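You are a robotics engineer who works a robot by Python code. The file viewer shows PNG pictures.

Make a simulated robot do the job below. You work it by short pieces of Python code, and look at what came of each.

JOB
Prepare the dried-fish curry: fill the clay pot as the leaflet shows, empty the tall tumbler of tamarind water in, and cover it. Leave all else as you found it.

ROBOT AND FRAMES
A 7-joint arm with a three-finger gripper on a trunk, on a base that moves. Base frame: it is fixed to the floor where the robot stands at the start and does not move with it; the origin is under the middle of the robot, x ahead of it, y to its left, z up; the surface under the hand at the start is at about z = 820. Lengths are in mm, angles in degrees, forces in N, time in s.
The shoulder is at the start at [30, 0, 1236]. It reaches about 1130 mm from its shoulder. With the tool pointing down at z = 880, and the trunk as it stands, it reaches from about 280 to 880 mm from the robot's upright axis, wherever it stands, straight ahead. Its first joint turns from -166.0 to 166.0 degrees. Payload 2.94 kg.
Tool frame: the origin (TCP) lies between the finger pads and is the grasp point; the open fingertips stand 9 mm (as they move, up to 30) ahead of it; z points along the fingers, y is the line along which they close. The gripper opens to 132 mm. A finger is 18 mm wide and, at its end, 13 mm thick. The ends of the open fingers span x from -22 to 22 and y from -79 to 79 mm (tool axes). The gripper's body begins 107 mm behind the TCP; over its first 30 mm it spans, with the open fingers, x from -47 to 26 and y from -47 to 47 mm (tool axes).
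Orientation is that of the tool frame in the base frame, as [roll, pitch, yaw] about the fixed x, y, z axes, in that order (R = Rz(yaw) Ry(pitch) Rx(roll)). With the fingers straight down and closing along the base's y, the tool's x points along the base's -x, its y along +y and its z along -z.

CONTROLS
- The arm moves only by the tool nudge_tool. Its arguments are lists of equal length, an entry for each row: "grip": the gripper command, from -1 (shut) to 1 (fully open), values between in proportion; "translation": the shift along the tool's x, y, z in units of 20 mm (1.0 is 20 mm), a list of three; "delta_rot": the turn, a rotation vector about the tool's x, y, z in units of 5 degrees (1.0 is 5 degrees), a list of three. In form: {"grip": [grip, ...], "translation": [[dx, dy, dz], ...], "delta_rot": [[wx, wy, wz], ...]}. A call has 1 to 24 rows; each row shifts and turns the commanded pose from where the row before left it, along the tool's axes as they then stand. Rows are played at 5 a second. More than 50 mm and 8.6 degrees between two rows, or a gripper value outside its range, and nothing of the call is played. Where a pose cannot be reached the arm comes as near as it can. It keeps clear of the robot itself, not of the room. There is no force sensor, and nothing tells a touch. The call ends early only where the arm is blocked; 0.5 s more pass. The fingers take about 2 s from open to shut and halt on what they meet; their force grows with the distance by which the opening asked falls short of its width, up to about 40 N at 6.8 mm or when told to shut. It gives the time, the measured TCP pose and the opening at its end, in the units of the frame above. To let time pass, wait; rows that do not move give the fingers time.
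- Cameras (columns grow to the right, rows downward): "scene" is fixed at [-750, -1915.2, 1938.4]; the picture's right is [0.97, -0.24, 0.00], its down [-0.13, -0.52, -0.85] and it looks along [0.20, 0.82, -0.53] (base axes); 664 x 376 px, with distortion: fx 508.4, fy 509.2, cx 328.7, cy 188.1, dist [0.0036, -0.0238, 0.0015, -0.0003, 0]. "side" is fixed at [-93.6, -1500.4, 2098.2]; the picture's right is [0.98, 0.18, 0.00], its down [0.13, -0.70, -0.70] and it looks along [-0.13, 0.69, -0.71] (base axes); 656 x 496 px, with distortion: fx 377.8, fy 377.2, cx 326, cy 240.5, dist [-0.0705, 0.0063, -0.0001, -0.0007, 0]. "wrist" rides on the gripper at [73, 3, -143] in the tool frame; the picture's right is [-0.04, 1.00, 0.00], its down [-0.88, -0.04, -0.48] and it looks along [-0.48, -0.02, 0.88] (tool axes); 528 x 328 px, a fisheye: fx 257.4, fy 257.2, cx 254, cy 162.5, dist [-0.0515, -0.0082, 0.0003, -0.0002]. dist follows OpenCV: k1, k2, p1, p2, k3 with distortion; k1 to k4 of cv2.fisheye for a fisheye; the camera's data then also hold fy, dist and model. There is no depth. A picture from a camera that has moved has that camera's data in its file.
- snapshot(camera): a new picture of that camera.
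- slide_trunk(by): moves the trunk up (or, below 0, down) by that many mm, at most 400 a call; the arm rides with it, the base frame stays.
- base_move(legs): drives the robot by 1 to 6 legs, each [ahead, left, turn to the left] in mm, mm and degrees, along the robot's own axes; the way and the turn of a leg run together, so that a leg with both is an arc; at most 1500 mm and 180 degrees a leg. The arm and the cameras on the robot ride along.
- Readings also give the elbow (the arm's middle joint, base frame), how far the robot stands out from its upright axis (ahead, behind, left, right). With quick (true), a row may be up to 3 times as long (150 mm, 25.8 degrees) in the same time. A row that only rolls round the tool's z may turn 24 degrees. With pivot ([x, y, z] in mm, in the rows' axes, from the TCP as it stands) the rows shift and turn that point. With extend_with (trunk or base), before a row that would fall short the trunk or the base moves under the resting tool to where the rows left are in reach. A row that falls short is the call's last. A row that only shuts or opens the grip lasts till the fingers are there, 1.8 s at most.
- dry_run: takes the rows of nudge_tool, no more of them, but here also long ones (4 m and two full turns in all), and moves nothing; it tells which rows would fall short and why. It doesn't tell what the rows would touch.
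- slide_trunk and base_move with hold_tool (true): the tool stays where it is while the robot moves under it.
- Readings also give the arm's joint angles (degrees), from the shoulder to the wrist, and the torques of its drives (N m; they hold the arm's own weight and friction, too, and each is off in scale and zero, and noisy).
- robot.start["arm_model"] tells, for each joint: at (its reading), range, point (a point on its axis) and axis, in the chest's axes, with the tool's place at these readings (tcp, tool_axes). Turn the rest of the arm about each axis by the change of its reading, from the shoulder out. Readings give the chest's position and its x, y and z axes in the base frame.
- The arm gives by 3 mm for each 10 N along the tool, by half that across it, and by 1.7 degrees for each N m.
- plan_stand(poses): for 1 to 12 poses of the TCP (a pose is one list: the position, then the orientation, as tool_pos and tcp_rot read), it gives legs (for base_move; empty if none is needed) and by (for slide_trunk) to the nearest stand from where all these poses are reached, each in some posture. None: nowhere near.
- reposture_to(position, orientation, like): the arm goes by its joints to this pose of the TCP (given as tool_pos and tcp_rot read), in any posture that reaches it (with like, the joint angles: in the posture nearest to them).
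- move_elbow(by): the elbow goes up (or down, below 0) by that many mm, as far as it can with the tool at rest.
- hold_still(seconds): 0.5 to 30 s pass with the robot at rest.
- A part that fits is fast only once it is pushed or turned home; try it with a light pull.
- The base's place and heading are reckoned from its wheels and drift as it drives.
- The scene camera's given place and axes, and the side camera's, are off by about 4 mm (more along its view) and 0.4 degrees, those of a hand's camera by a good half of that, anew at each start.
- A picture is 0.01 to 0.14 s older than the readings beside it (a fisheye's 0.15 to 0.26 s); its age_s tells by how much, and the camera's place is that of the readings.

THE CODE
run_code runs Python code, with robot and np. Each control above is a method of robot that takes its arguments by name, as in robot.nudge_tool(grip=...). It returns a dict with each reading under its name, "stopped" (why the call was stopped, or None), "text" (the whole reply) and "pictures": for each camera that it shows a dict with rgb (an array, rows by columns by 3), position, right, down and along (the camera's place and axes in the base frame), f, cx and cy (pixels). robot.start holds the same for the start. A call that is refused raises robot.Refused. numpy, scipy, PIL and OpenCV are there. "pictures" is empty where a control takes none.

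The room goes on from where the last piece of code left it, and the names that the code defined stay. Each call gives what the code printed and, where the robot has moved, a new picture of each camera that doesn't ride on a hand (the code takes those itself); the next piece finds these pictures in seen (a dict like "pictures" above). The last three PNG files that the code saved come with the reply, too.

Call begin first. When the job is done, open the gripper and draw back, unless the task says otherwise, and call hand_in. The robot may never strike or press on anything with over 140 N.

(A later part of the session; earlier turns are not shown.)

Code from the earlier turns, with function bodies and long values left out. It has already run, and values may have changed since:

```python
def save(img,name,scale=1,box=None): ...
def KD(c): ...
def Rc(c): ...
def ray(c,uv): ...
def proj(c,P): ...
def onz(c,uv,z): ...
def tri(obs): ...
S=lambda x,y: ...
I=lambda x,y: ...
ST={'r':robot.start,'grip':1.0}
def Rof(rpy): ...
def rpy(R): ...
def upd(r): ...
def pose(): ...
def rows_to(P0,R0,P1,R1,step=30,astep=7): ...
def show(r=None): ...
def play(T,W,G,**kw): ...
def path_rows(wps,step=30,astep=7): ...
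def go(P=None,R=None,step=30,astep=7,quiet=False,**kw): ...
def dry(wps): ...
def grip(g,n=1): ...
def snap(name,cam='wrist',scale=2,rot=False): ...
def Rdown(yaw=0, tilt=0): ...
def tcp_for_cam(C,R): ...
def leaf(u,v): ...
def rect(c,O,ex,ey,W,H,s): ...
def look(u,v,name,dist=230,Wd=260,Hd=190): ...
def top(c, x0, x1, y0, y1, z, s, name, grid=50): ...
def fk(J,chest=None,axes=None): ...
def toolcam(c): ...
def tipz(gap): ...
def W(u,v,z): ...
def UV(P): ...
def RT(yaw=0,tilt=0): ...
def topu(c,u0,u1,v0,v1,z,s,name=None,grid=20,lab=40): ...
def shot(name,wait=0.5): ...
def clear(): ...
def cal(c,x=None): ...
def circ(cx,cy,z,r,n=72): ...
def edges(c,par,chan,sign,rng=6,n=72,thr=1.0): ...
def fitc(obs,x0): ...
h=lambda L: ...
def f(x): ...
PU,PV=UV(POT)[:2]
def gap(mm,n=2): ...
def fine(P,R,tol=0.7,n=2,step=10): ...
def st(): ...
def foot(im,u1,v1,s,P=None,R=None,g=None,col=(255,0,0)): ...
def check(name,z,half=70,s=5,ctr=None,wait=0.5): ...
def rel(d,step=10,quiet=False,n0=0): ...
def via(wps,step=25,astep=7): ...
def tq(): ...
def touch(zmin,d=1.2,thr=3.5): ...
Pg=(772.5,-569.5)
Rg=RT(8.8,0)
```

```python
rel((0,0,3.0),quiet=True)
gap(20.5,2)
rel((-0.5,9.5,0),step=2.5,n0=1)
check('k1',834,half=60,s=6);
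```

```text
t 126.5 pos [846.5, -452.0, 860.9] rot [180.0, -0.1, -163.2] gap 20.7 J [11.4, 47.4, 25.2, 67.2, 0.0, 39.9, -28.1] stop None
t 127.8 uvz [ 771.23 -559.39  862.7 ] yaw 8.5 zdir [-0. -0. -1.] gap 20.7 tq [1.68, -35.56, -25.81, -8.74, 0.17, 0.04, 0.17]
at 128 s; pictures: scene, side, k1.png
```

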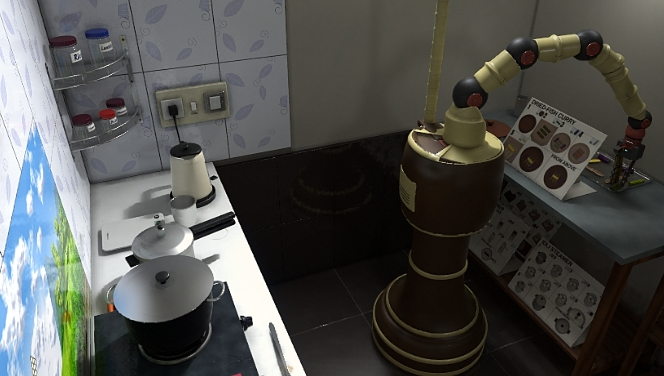

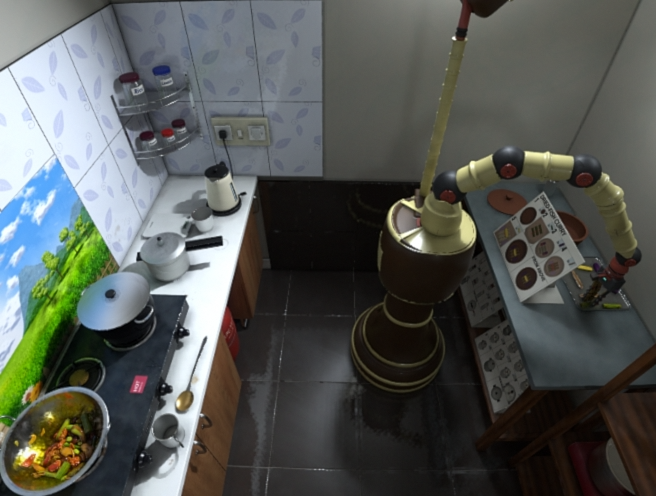

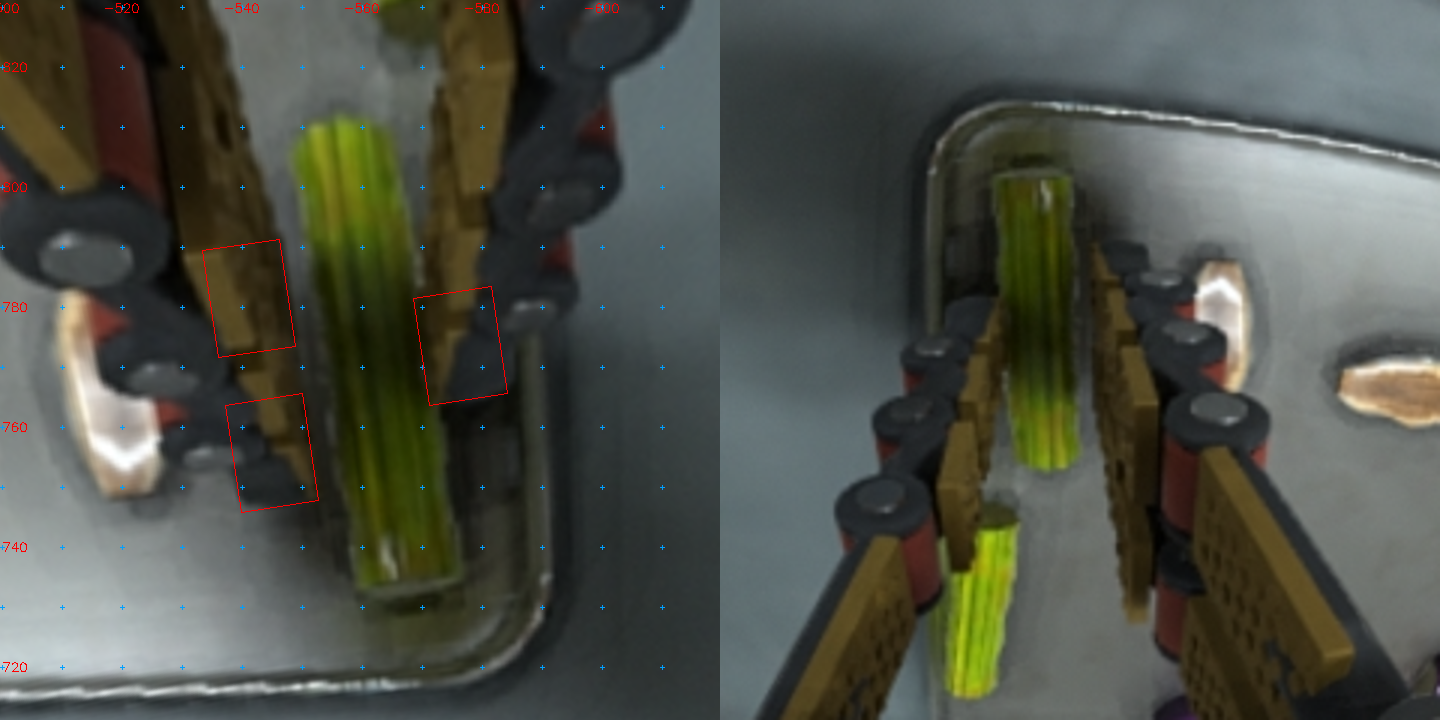

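```python
rel((0,-1.2,0),quiet=True)
touch(857)
gap(13,3)
Z0=pose()[0][2]
rel((0,0,40),step=10)
check('k2',874,half=60,s=6);print(Z0)
```

```text
z 861.0 tq -61.3;  z 858.5 tq -62.1;  z 858.7 tq -62.3;  z 858.0 tq -61.4;  z 856.1 tq -61.5; zmin
t 131.4 uvz [ 770.57 -562.53  856.1 ] yaw 8.5 zdir [-0. -0. -1.] gap 20.7 tq [1.21, -36.35, -25.11, -8.55, 0.06, -0.11, 0.28] 
t 132.5 pos [844.1, -445.2, 856.5] rot [180.0, -0.2, -163.2] gap 16.5 J [10.8, 47.5, 25.6, 67.5, 0.0, 39.3, -27.4] stop None
t 133.9 uvz [ 771.08 -562.5   895.3 ] yaw 8.5 zdir [-0. -0. -1.] gap 12.6 tq [1.49, -36.43, -25.7, -8.54, 0.05, -0.08, 0.16] 
856.5
at 134 s; pictures: scene, side, k2.png
```

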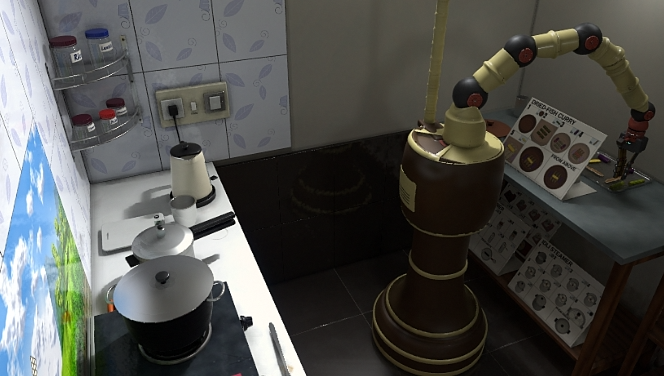

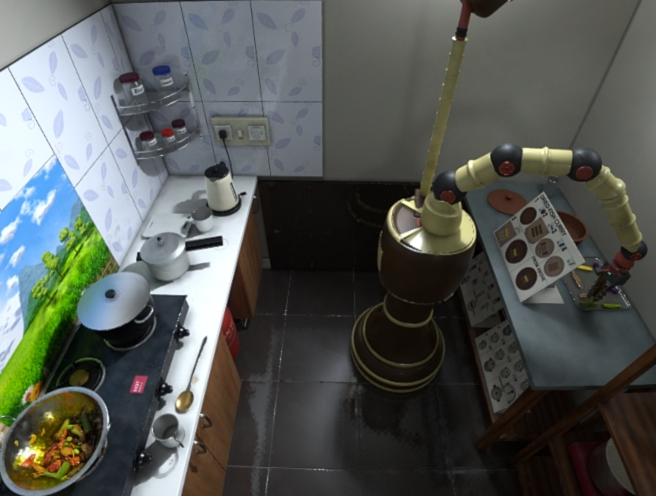

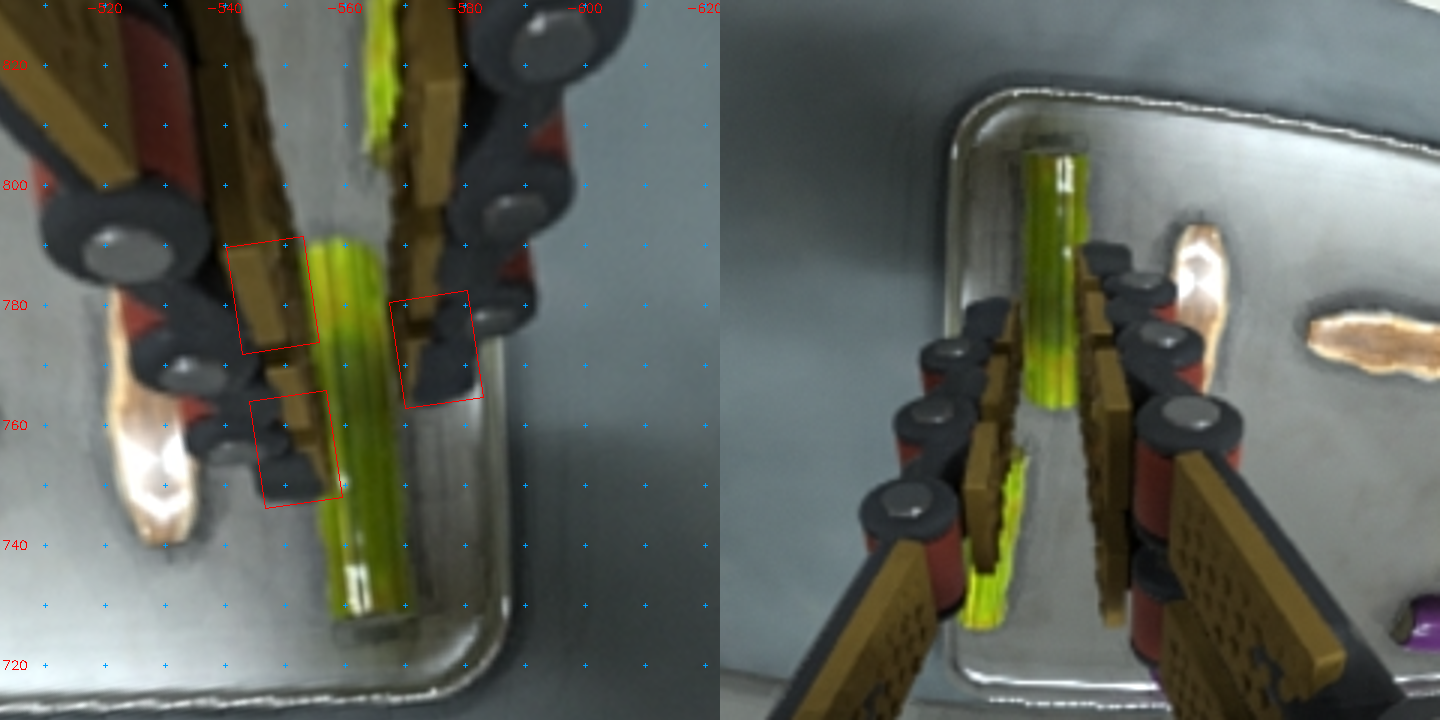

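```python
gap(26,2)
go(W(771,-562,875),RT(8.5,0),step=10,quiet=True);st()
check('k1',834,half=60,s=6);
```

```text
t 135.6 pos [845.6, -445.5, 895.7] rot [180.0, -0.2, -163.2] gap 25.8 J [10.9, 43.9, 24.9, 69.2, 0.0, 41.9, -27.5] stop None
t 136.6 uvz [ 769.16 -560.4   875.8 ] yaw 8.4 zdir [ 0. -0. -1.] gap 25.8 tq [0.82, -36.69, -25.06, -8.22, -0.08, -0.16, 0.21]
at 137 s; pictures: scene, side, k1.png
```

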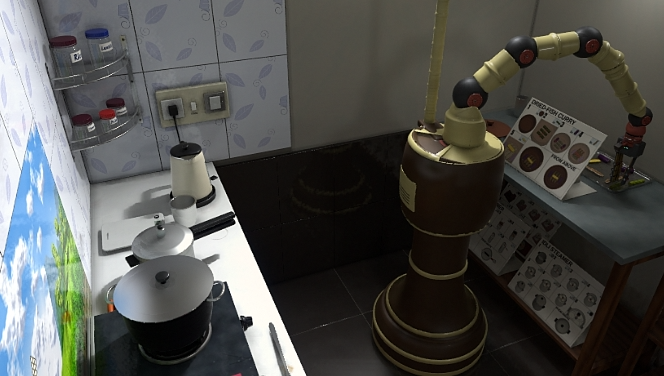

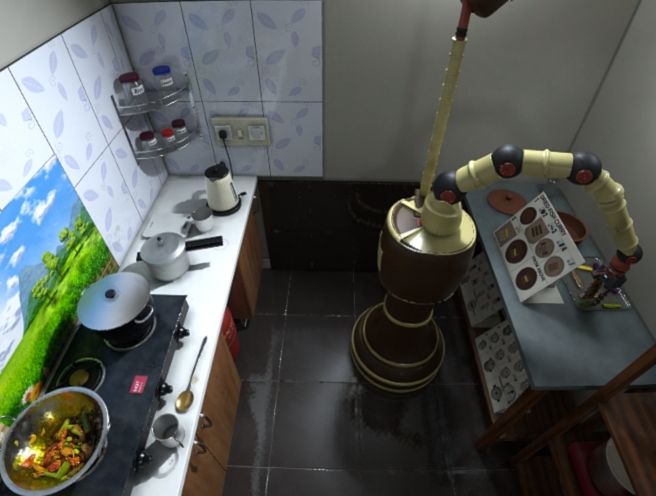

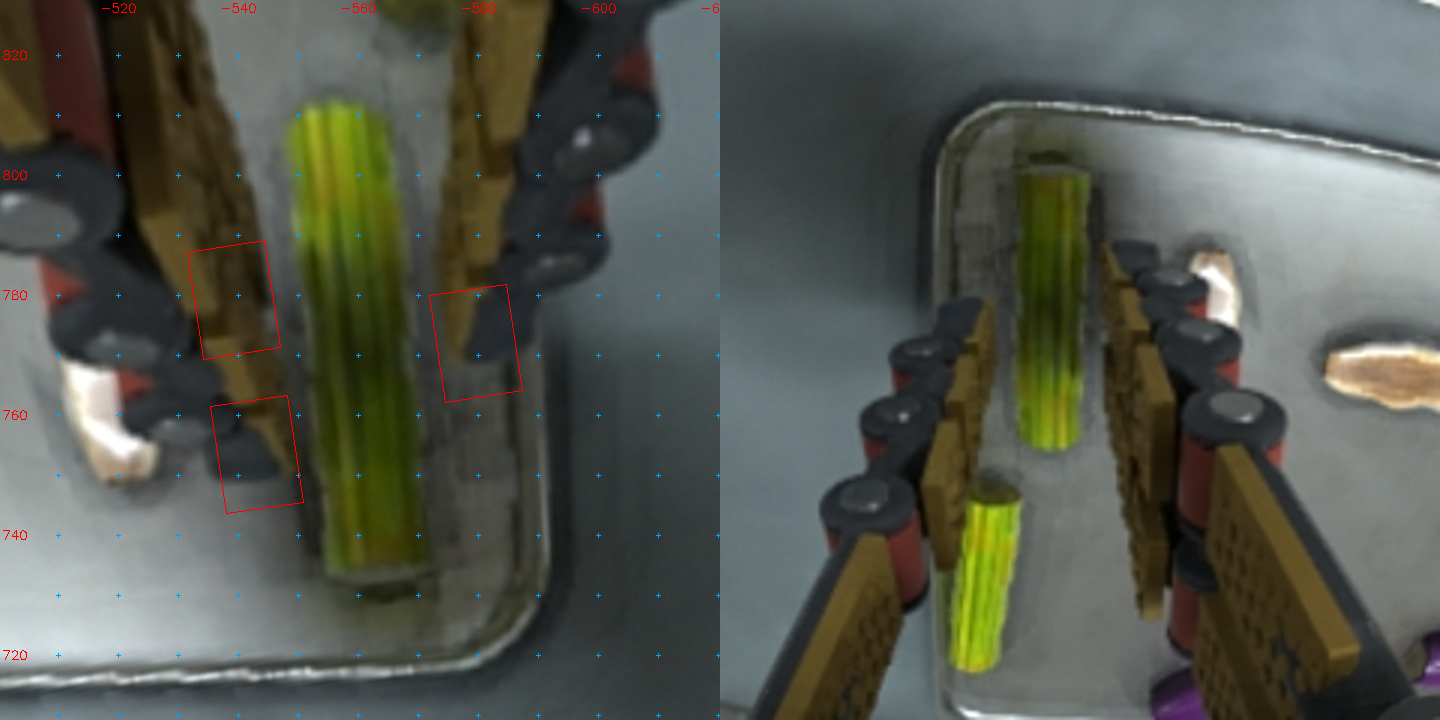

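```python
gap(22.5,2)
go(W(771.5,-559.3,866),RT(5.5,0),step=10,quiet=True);fine(W(771.5,-559.3,864),RT(5.5,0))
rel((0,0,-5),step=3)
touch(851)
```

```text
t 137.8 pos [842.1, -443.3, 876.1] rot [-179.9, 0.0, -163.3] gap 22.5 J [10.7, 45.3, 25.6, 68.8, -0.1, 39.8, -27.3] stop None
t 139.6 uvz [ 772.49 -558.36  865.1 ] yaw 5.6 zdir [ 0.01 -0.   -1.  ] gap 22.8 tq [1.58, -35.99, -24.98, -7.61, 0.0, -0.07, 0.28] 
t 140.3 uvz [ 771.45 -559.22  859.7 ] yaw 5.6 zdir [ 0. -0. -1.] gap 22.8 tq [1.44, -37.61, -24.88, -8.05, 0.08, -0.21, 0.24] 
  z 859.0 tq -61.5;  z 856.9 tq -61.0;  z 856.0 tq -62.0;  z 855.1 tq -61.9;  z 853.6 tq -62.6;  z 853.1 tq -60.7;  z 852.8 tq -56.9; touch
t 143.3 uvz [ 772.11 -560.23  852.8 ] yaw 5.6 zdir [ 0. -0. -1.] gap 22.1 tq [0.96, -33.68, -23.24, -7.78, 0.2, -0.48, 0.2]
at 143 s; pictures: scene, side
```

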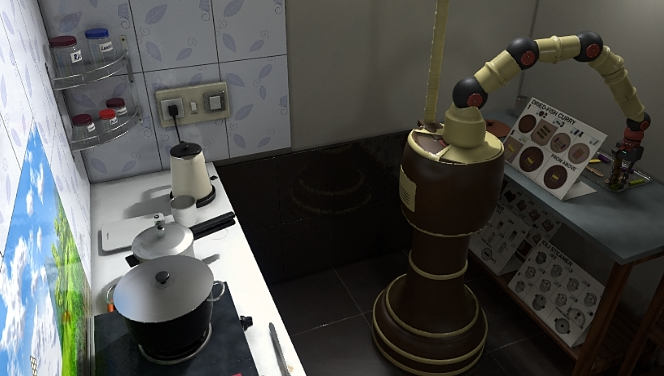

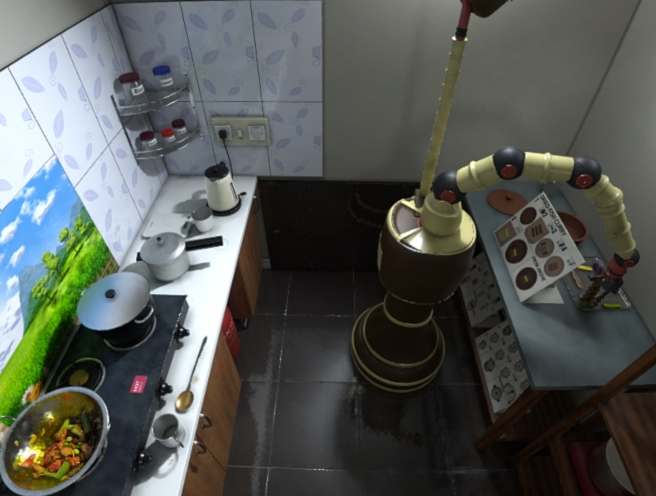

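```python
rel((0,0,1.5))
gap(13.5,3)
Z0=pose()[0][2]
rel((0,0,8),step=3)
upd(robot.hold_still(seconds=2));st()
check('k2',842,half=60,s=6);print(Z0)
```

```text
t 143.7 uvz [ 772.21 -560.24  852.8 ] yaw 5.6 zdir [ 0.   -0.01 -1.  ] gap 22.1 tq [0.65, -36.2, -24.38, -8.45, 0.04, -0.41, 0.3] 
t 145.1 pos [845.1, -440.9, 853.5] rot [-179.8, 0.0, -166.1] gap 16.4 J [10.4, 47.7, 25.8, 67.3, -0.2, 38.9, -24.2] stop None
t 146.2 uvz [ 771.75 -558.56  860.5 ] yaw 5.6 zdir [-0. -0. -1.] gap 16.4 tq [0.84, -37.14, -26.02, -8.18, 0.02, 0.12, 0.22] 
t 148.2 uvz [ 771.65 -558.54  860.9 ] yaw 5.6 zdir [-0. -0. -1.] gap 16.4 tq [1.71, -36.23, -24.62, -8.6, -0.01, -0.02, 0.18] 
853.5
at 149 s; pictures: scene, side, k2.png
```

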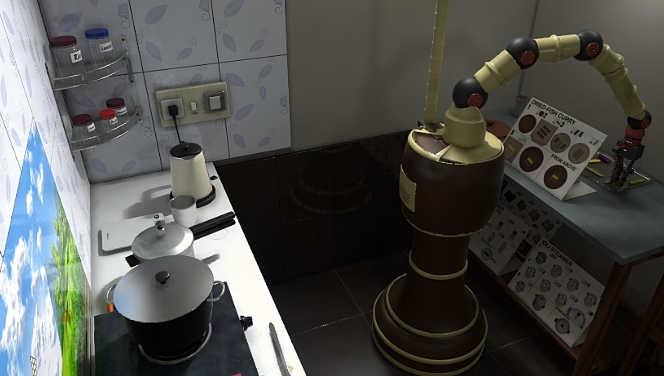

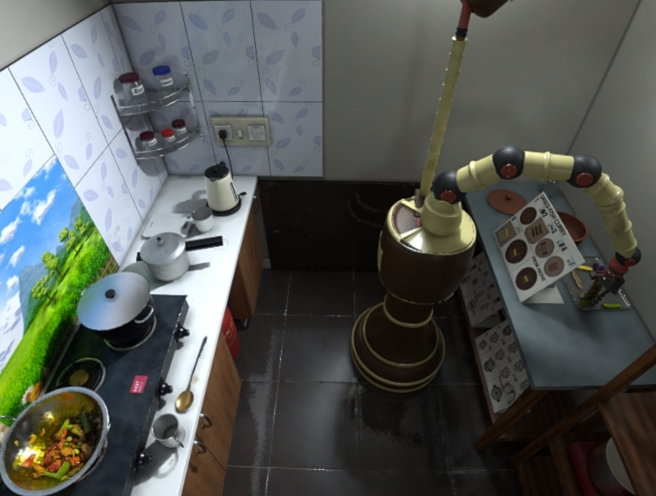

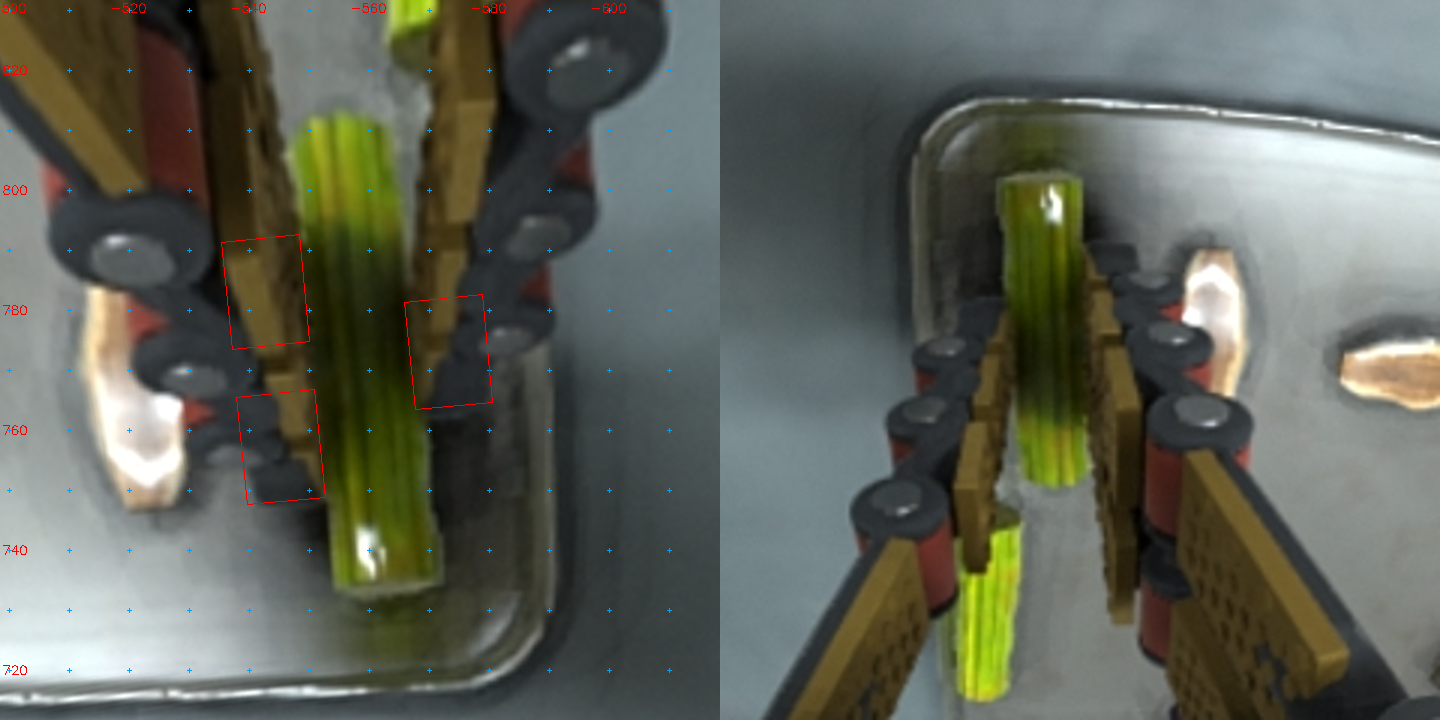

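```python
rel((0,0,30),step=10,quiet=True)
via([(W(790,-540,965),None),(W(PU+34,PV-1.3,965),RT(90,0))])
go(W(PU+34,PV-1.3,882),RT(90,0),step=15,quiet=True);fine(W(PU+34,PV-1.3,880),RT(90,0))
check('k1',837,half=90,s=4,ctr=(PU,PV));
```

```text
t 154.8 uvz [ 841.13 -149.49  964.8 ] yaw 90.0 zdir [ 0.01  0.01 -1.  ] gap 16.4 tq [1.0, -38.56, -27.06, -10.47, 0.04, -0.05, 0.34] 
t 158.4 uvz [ 840.33 -150.79  879.5 ] yaw 89.9 zdir [-0. -0. -1.] gap 16.4 tq [1.72, -39.57, -25.89, -9.45, 0.11, -0.14, 0.18]
at 159 s; pictures: scene, side, k1.png
```

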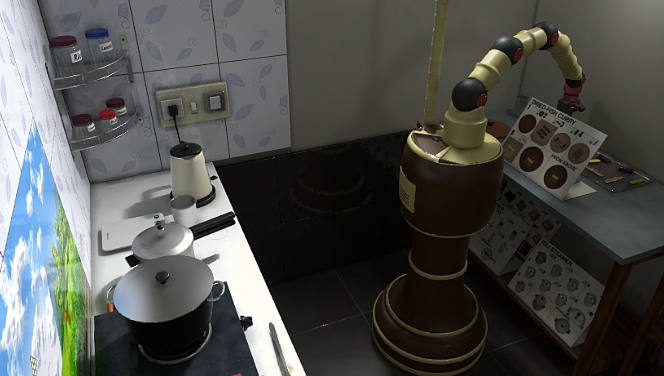

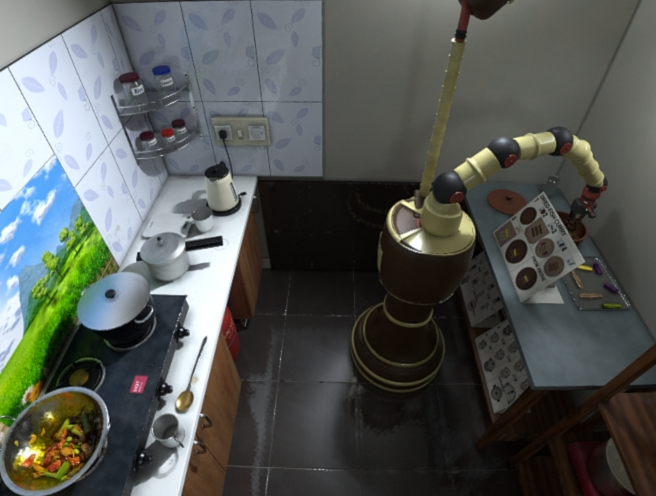

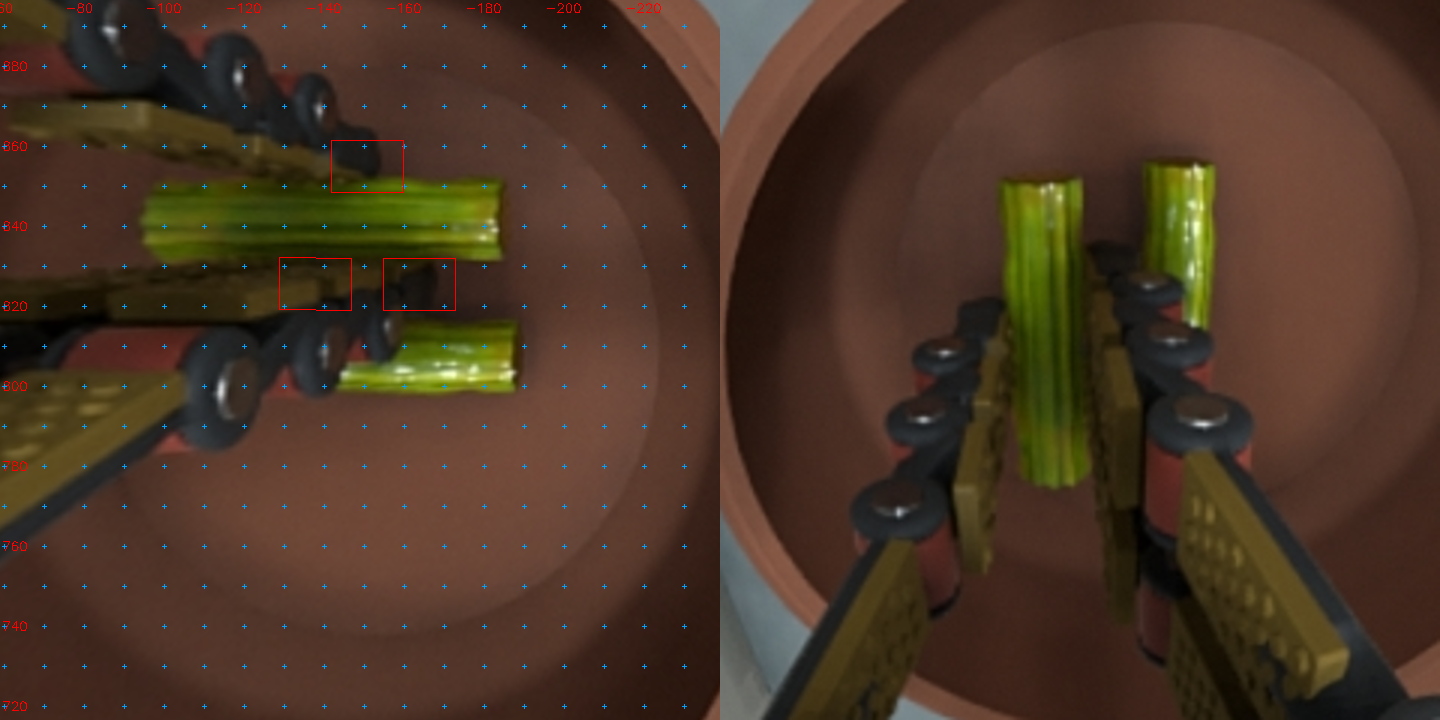

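```python
rel((0,0,-17),step=4)
touch(854.5)
rel((0,0,1.8),quiet=True)
gap(20.8,3)
rel((0,0,24),step=4)
go(W(PU,PV,965),RT(90,0),quiet=True)
gap(60,1)
check('k1',837,half=90,s=4,ctr=(PU,PV));
```

```text
t 160.4 uvz [ 839.23 -151.43  862.8 ] yaw 89.9 zdir [-0. -0. -1.] gap 16.4 tq [1.43, -39.55, -26.31, -8.74, 0.12, 0.03, 0.14] 
  z 862.3 tq -65.8;  z 861.1 tq -66.0;  z 859.5 tq -65.3;  z 858.8 tq -66.0;  z 858.0 tq -66.4;  z 856.1 tq -66.0;  z 854.8 tq -65.0;  z 854.5 tq -64.4; zmin
t 164.4 uvz [ 839.47 -151.17  854.5 ] yaw 89.9 zdir [-0. -0. -1.] gap 16.4 tq [0.96, -38.24, -26.18, -9.28, 0.28, -0.32, 0.3] 
t 166.1 pos [852.0, -29.3, 855.7] rot [-179.9, 0.4, -81.7] gap 20.4 J [-22.6, 54.4, 21.6, 57.2, 0.5, 46.3, -76.1] stop None
t 167.9 uvz [ 839.21 -150.22  878.5 ] yaw 90.0 zdir [ 0.    0.01 -1.  ] gap 20.4 tq [0.98, -37.99, -26.8, -10.03, 0.11, 0.08, 0.21] 
t 170.2 pos [820.0, -29.5, 966.2] rot [180.0, -0.1, -81.7] gap 59.6 J [-23.5, 40.7, 22.4, 66.7, -0.2, 49.9, -74.6] stop None
at 171 s; pictures: scene, side, k1.png
```

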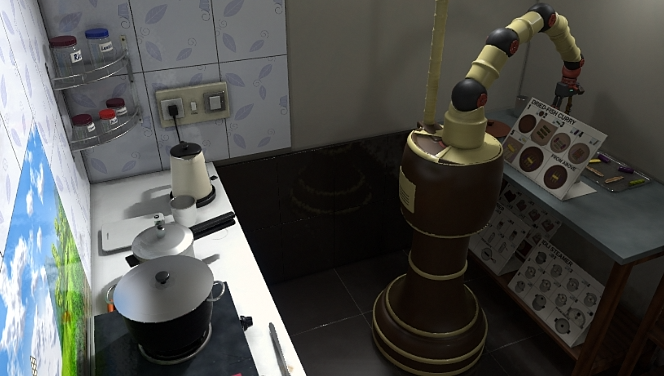

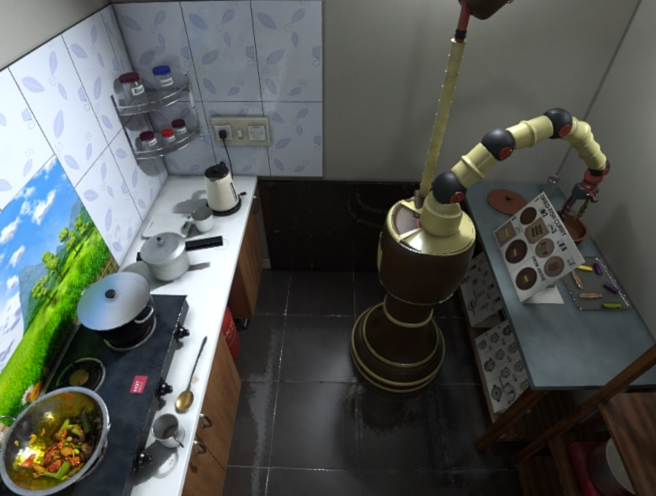

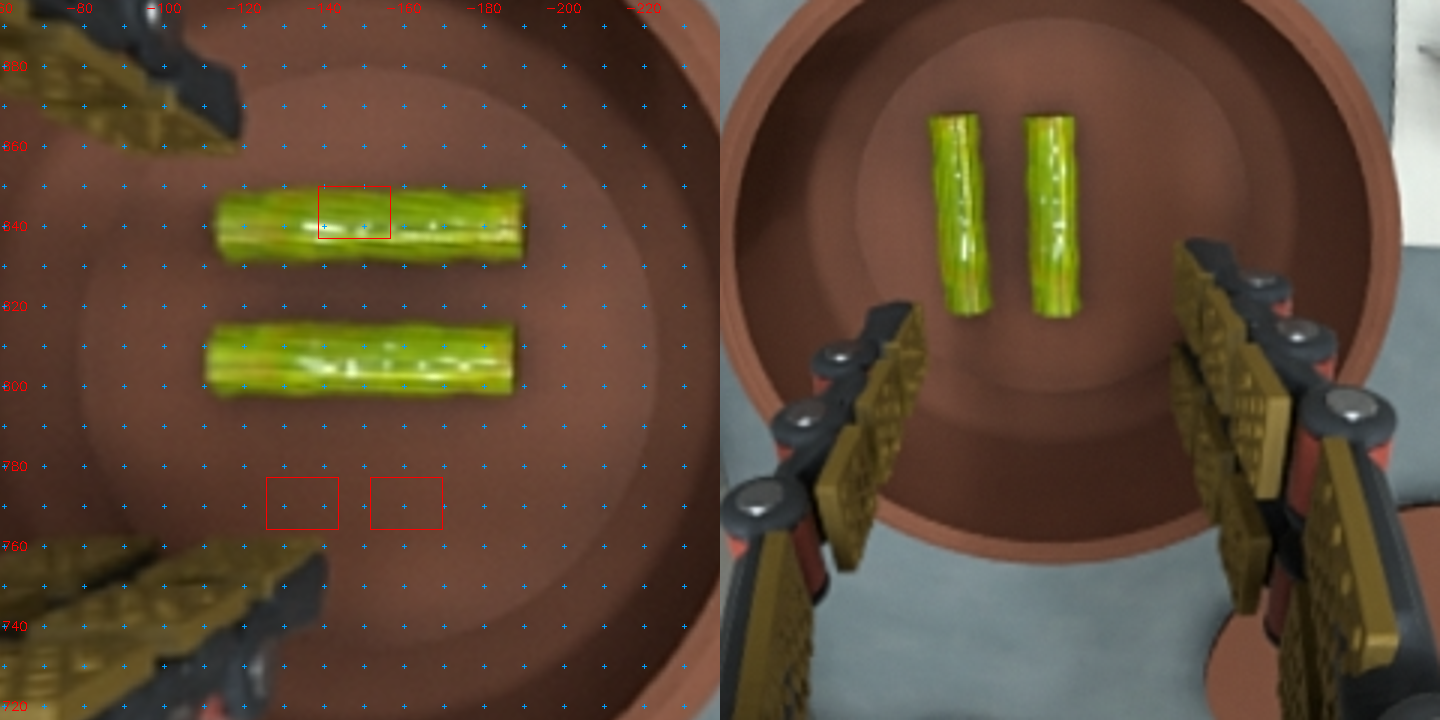

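```python
gap(27,1)
Rg=RT(-2,0)
via([(W(830,-450,965),RT(0,0)),(W(868,-572.5,880),Rg)])
fine(W(868,-572.5,872),Rg)
check('k1',834,half=60,s=6)
rel((0,0,-6),step=3)
touch(861.8)
```

```text
t 171.7 pos [819.9, -29.7, 966.0] rot [180.0, -0.2, -81.7] gap 26.6 J [-23.5, 40.7, 22.3, 66.7, -0.3, 50.0, -74.5] stop None
t 176.3 uvz [ 868.29 -574.97  881.5 ] yaw -1.6 zdir [ 0. -0. -1.] gap 26.6 tq [0.99, -41.69, -27.34, -10.02, 0.11, -0.05, 0.28] 
t 178.4 uvz [ 867.95 -573.2   871.6 ] yaw -2.1 zdir [-0.   -0.01 -1.  ] gap 26.6 tq [1.31, -40.95, -27.4, -10.11, 0.07, -0.07, 0.22] 
t 179.7 uvz [ 869.07 -574.47  865.8 ] yaw -2.1 zdir [-0.   -0.01 -1.  ] gap 26.6 tq [1.07, -42.58, -26.92, -9.7, 0.09, -0.25, 0.12] 
  z 865.4 tq -68.8;  z 863.0 tq -69.5;  z 861.6 tq -69.2; zmin
t 181.5 uvz [ 869.67 -573.15  861.6 ] yaw -2.1 zdir [-0.   -0.01 -1.  ] gap 26.6 tq [1.11, -42.35, -26.87, -10.66, -0.01, -0.22, 0.23]
at 181 s; pictures: scene, side, k1.png
```

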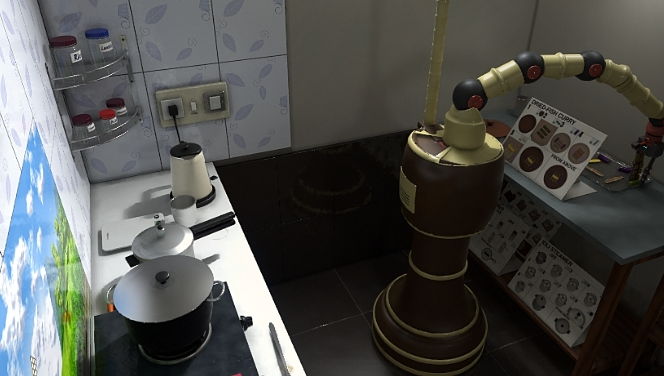

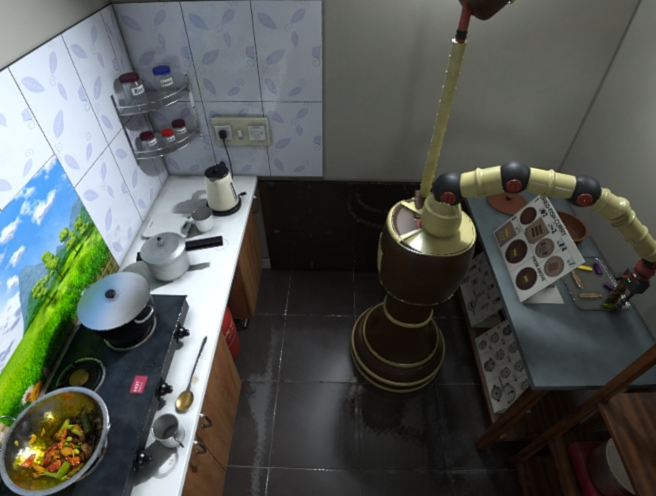

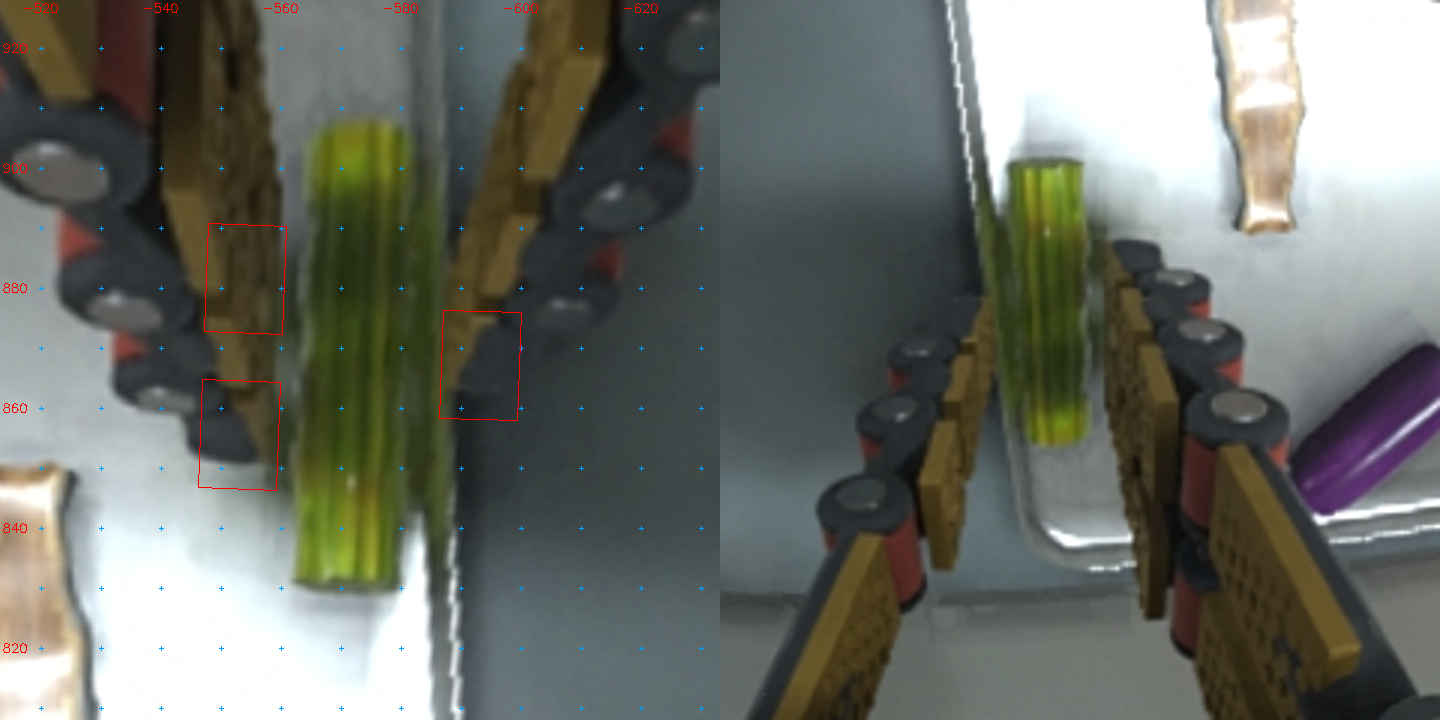

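```python
gap(21,2)
rel((0,18.5,0),step=2.5,n0=1)
rel((0,-1.3,0),n0=1)
check('k1',834,half=60,s=6);
```

```text
t 182.4 pos [943.2, -441.2, 861.9] rot [-179.7, -0.3, -173.8] gap 20.4 J [9.1, 61.8, 16.8, 47.8, -0.3, 53.4, -15.1] stop None
t 184.4 uvz [ 868.77 -554.42  862.6 ] yaw -2.0 zdir [-0.   -0.01 -1.  ] gap 20.7 tq [1.12, -38.38, -25.0, -9.03, 0.19, 0.09, 0.31] 
t 184.8 uvz [ 869.82 -555.48  861.7 ] yaw -2.0 zdir [-0.   -0.01 -1.  ] gap 20.7 tq [1.35, -40.07, -25.58, -8.77, 0.36, -0.06, 0.28]
at 185 s; pictures: scene, side, k1.png
```

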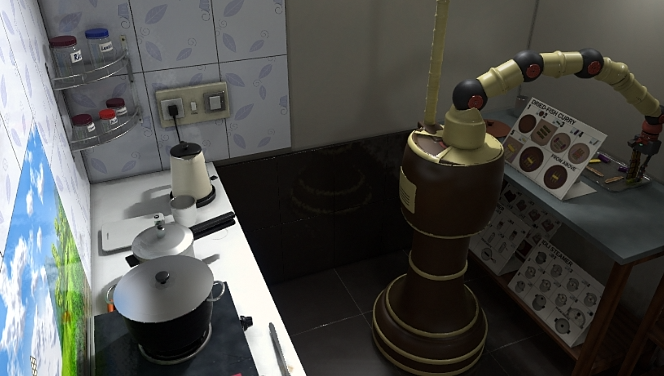

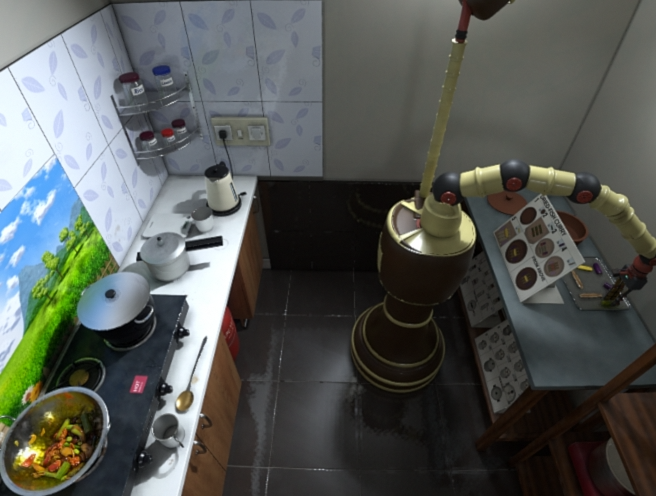

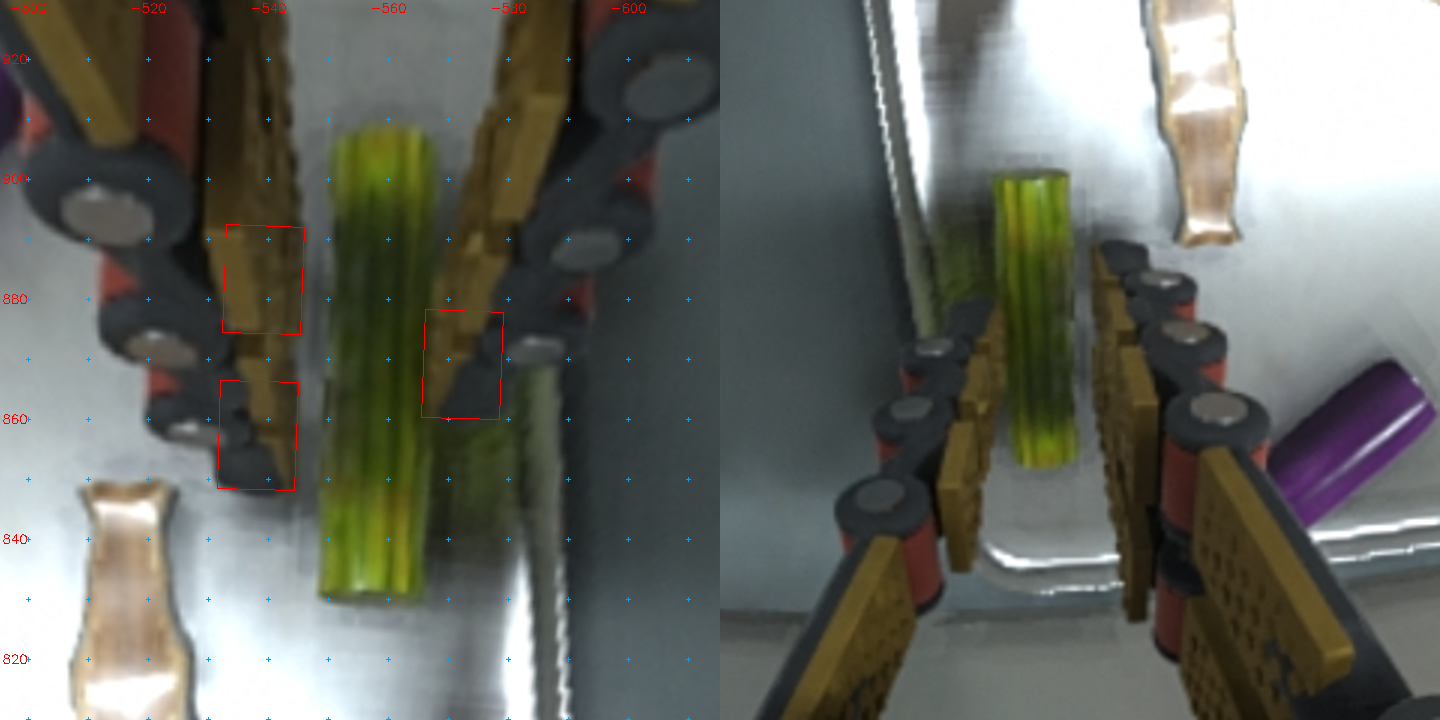

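```python
rel((-1,-2,0),n0=1)
touch(851)
rel((0,0,1.5))
gap(13.5,3)
Z0=pose()[0][2]
rel((0,0,8),step=3)
upd(robot.hold_still(seconds=1.5));st()
check('k2',842,half=60,s=6);print(Z0)
```

```text
t 186.0 uvz [ 866.83 -557.98  861.7 ] yaw -2.1 zdir [-0.01 -0.01 -1.  ] gap 20.5 tq [1.32, -41.99, -27.2, -9.89, 0.06, -0.14, 0.23] 
  z 861.3 tq -70.3;  z 858.9 tq -68.8;  z 858.0 tq -68.3;  z 857.9 tq -67.7;  z 855.6 tq -68.7;  z 855.4 tq -68.1;  z 853.4 tq -68.9;  z 853.3 tq -67.7;  z 853.3 tq -64.5; touch
t 189.9 uvz [ 867.86 -558.53  853.3 ] yaw -2.1 zdir [-0.01 -0.01 -1.  ] gap 20.5 tq [1.29, -38.74, -25.79, -9.66, 0.27, -0.51, 0.17] 
t 190.4 uvz [ 867.88 -558.43  853.2 ] yaw -2.1 zdir [-0. -0. -1.] gap 20.5 tq [0.9, -39.34, -24.68, -8.96, 0.11, -0.18, 0.22] 
t 191.6 pos [939.0, -427.4, 851.1] rot [-179.9, -0.3, -173.8] gap 16.4 J [8.2, 61.4, 17.6, 48.7, -0.1, 52.1, -14.3] stop None
t 192.7 uvz [ 867.71 -558.91  859.1 ] yaw -2.1 zdir [-0.01 -0.   -1.  ] gap 16.4 tq [1.22, -40.72, -27.74, -10.91, 0.07, 0.12, 0.27] 
t 194.2 uvz [ 867.72 -558.81  859.3 ] yaw -2.1 zdir [-0.01 -0.   -1.  ] gap 16.4 tq [0.8, -41.9, -27.53, -10.39, -0.04, -0.01, 0.14] 
851.1
at 195 s; pictures: scene, side, k2.png
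```

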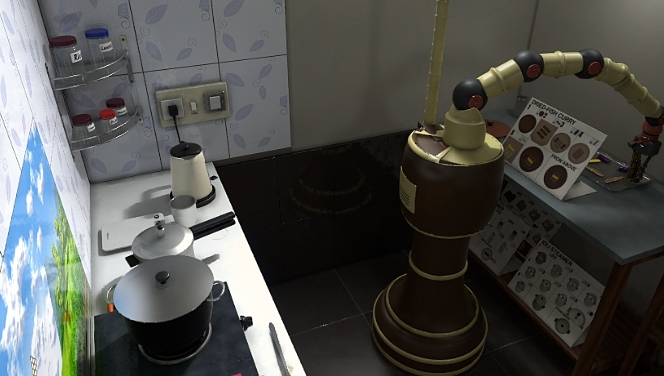

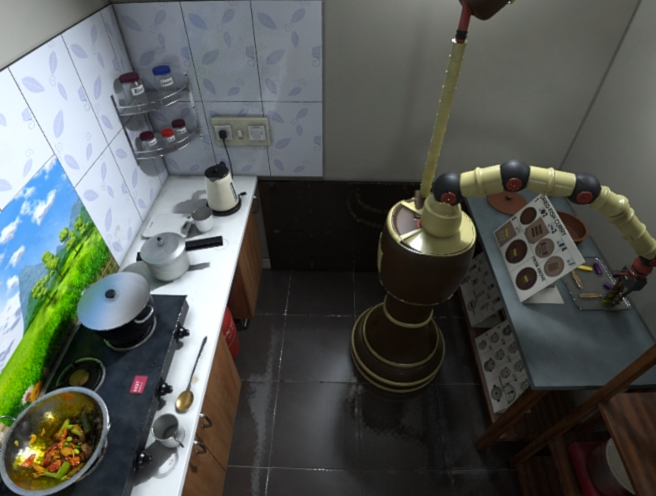

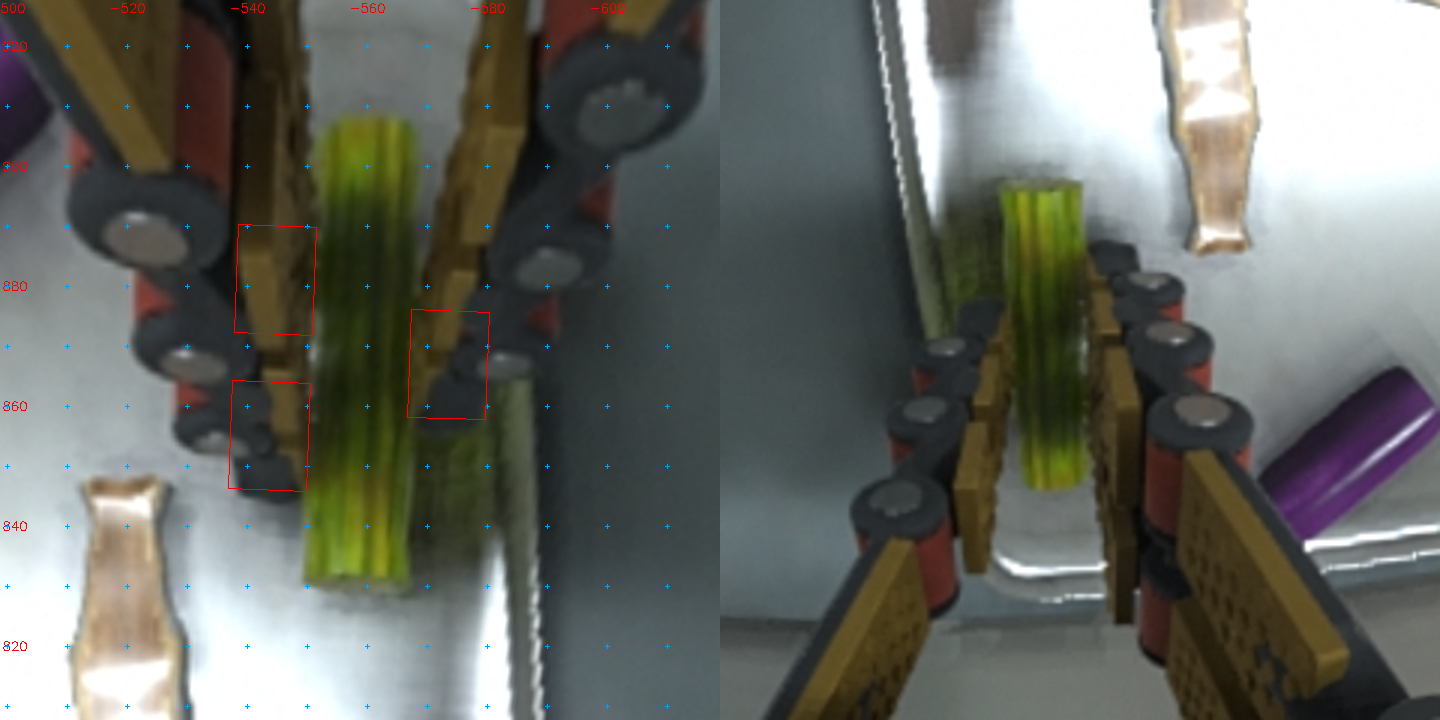

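```python
rel((0,0,30),step=10,quiet=True)
Pp=(PU-33.3,PV-1.8)
via([(W(850,-540,965),None),(W(*Pp,965),RT(90,0))])
assert ST['r']['finger_gap']>15.5
go(W(*Pp,882),RT(90,0),step=15,quiet=True);fine(W(*Pp,878),RT(90,0))
rel((0,0,-16),step=4)
touch(854.8)
rel((0,0,1.8),quiet=True)
gap(20.8,3)
rel((0,0,24),step=4)
go(W(PU,PV,965),RT(90,0),quiet=True)
gap(60,1)
check('k1',837,half=90,s=4,ctr=(PU,PV));print(clear())
```

```text
t 200.2 uvz [ 775.54 -148.11  964.2 ] yaw 89.6 zdir [ 0. -0. -1.] gap 16.4 tq [2.21, -35.63, -25.47, -8.64, 0.15, -0.11, 0.18] 
t 203.8 uvz [ 774.61 -149.69  878.4 ] yaw 89.9 zdir [ 0.    0.01 -1.  ] gap 16.4 tq [1.21, -35.58, -24.95, -7.93, 0.04, -0.11, 0.16] 
t 205.1 uvz [ 773.8  -149.67  862.1 ] yaw 90.0 zdir [ 0. -0. -1.] gap 16.4 tq [0.91, -36.52, -24.95, -8.67, 0.2, -0.12, 0.24] 
  z 860.9 tq -60.9;  z 859.5 tq -60.4;  z 857.1 tq -61.3;  z 856.8 tq -60.3;  z 855.3 tq -61.8;  z 854.8 tq -61.4; zmin
t 208.5 uvz [ 773.2  -150.29  854.8 ] yaw 89.9 zdir [ 0. -0. -1.] gap 16.4 tq [0.86, -36.56, -24.8, -7.91, -0.05, -0.11, 0.26] 
t 210.2 pos [786.1, -37.1, 856.4] rot [-179.8, -0.1, -81.8] gap 20.4 J [-24.2, 44.4, 28.5, 68.1, -0.2, 38.5, -73.9] stop None
t 211.8 uvz [ 773.34 -148.69  881.8 ] yaw 89.9 zdir [ 0. -0. -1.] gap 20.4 tq [0.54, -35.4, -24.89, -8.57, -0.02, 0.07, 0.31] 
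t 213.9 pos [820.3, -31.2, 964.9] rot [180.0, -0.3, -81.8] gap 59.7 J [-23.4, 40.5, 23.2, 66.0, -0.2, 50.2, -74.6] stop None
180
at 214 s; pictures: scene, side, k1.png
```

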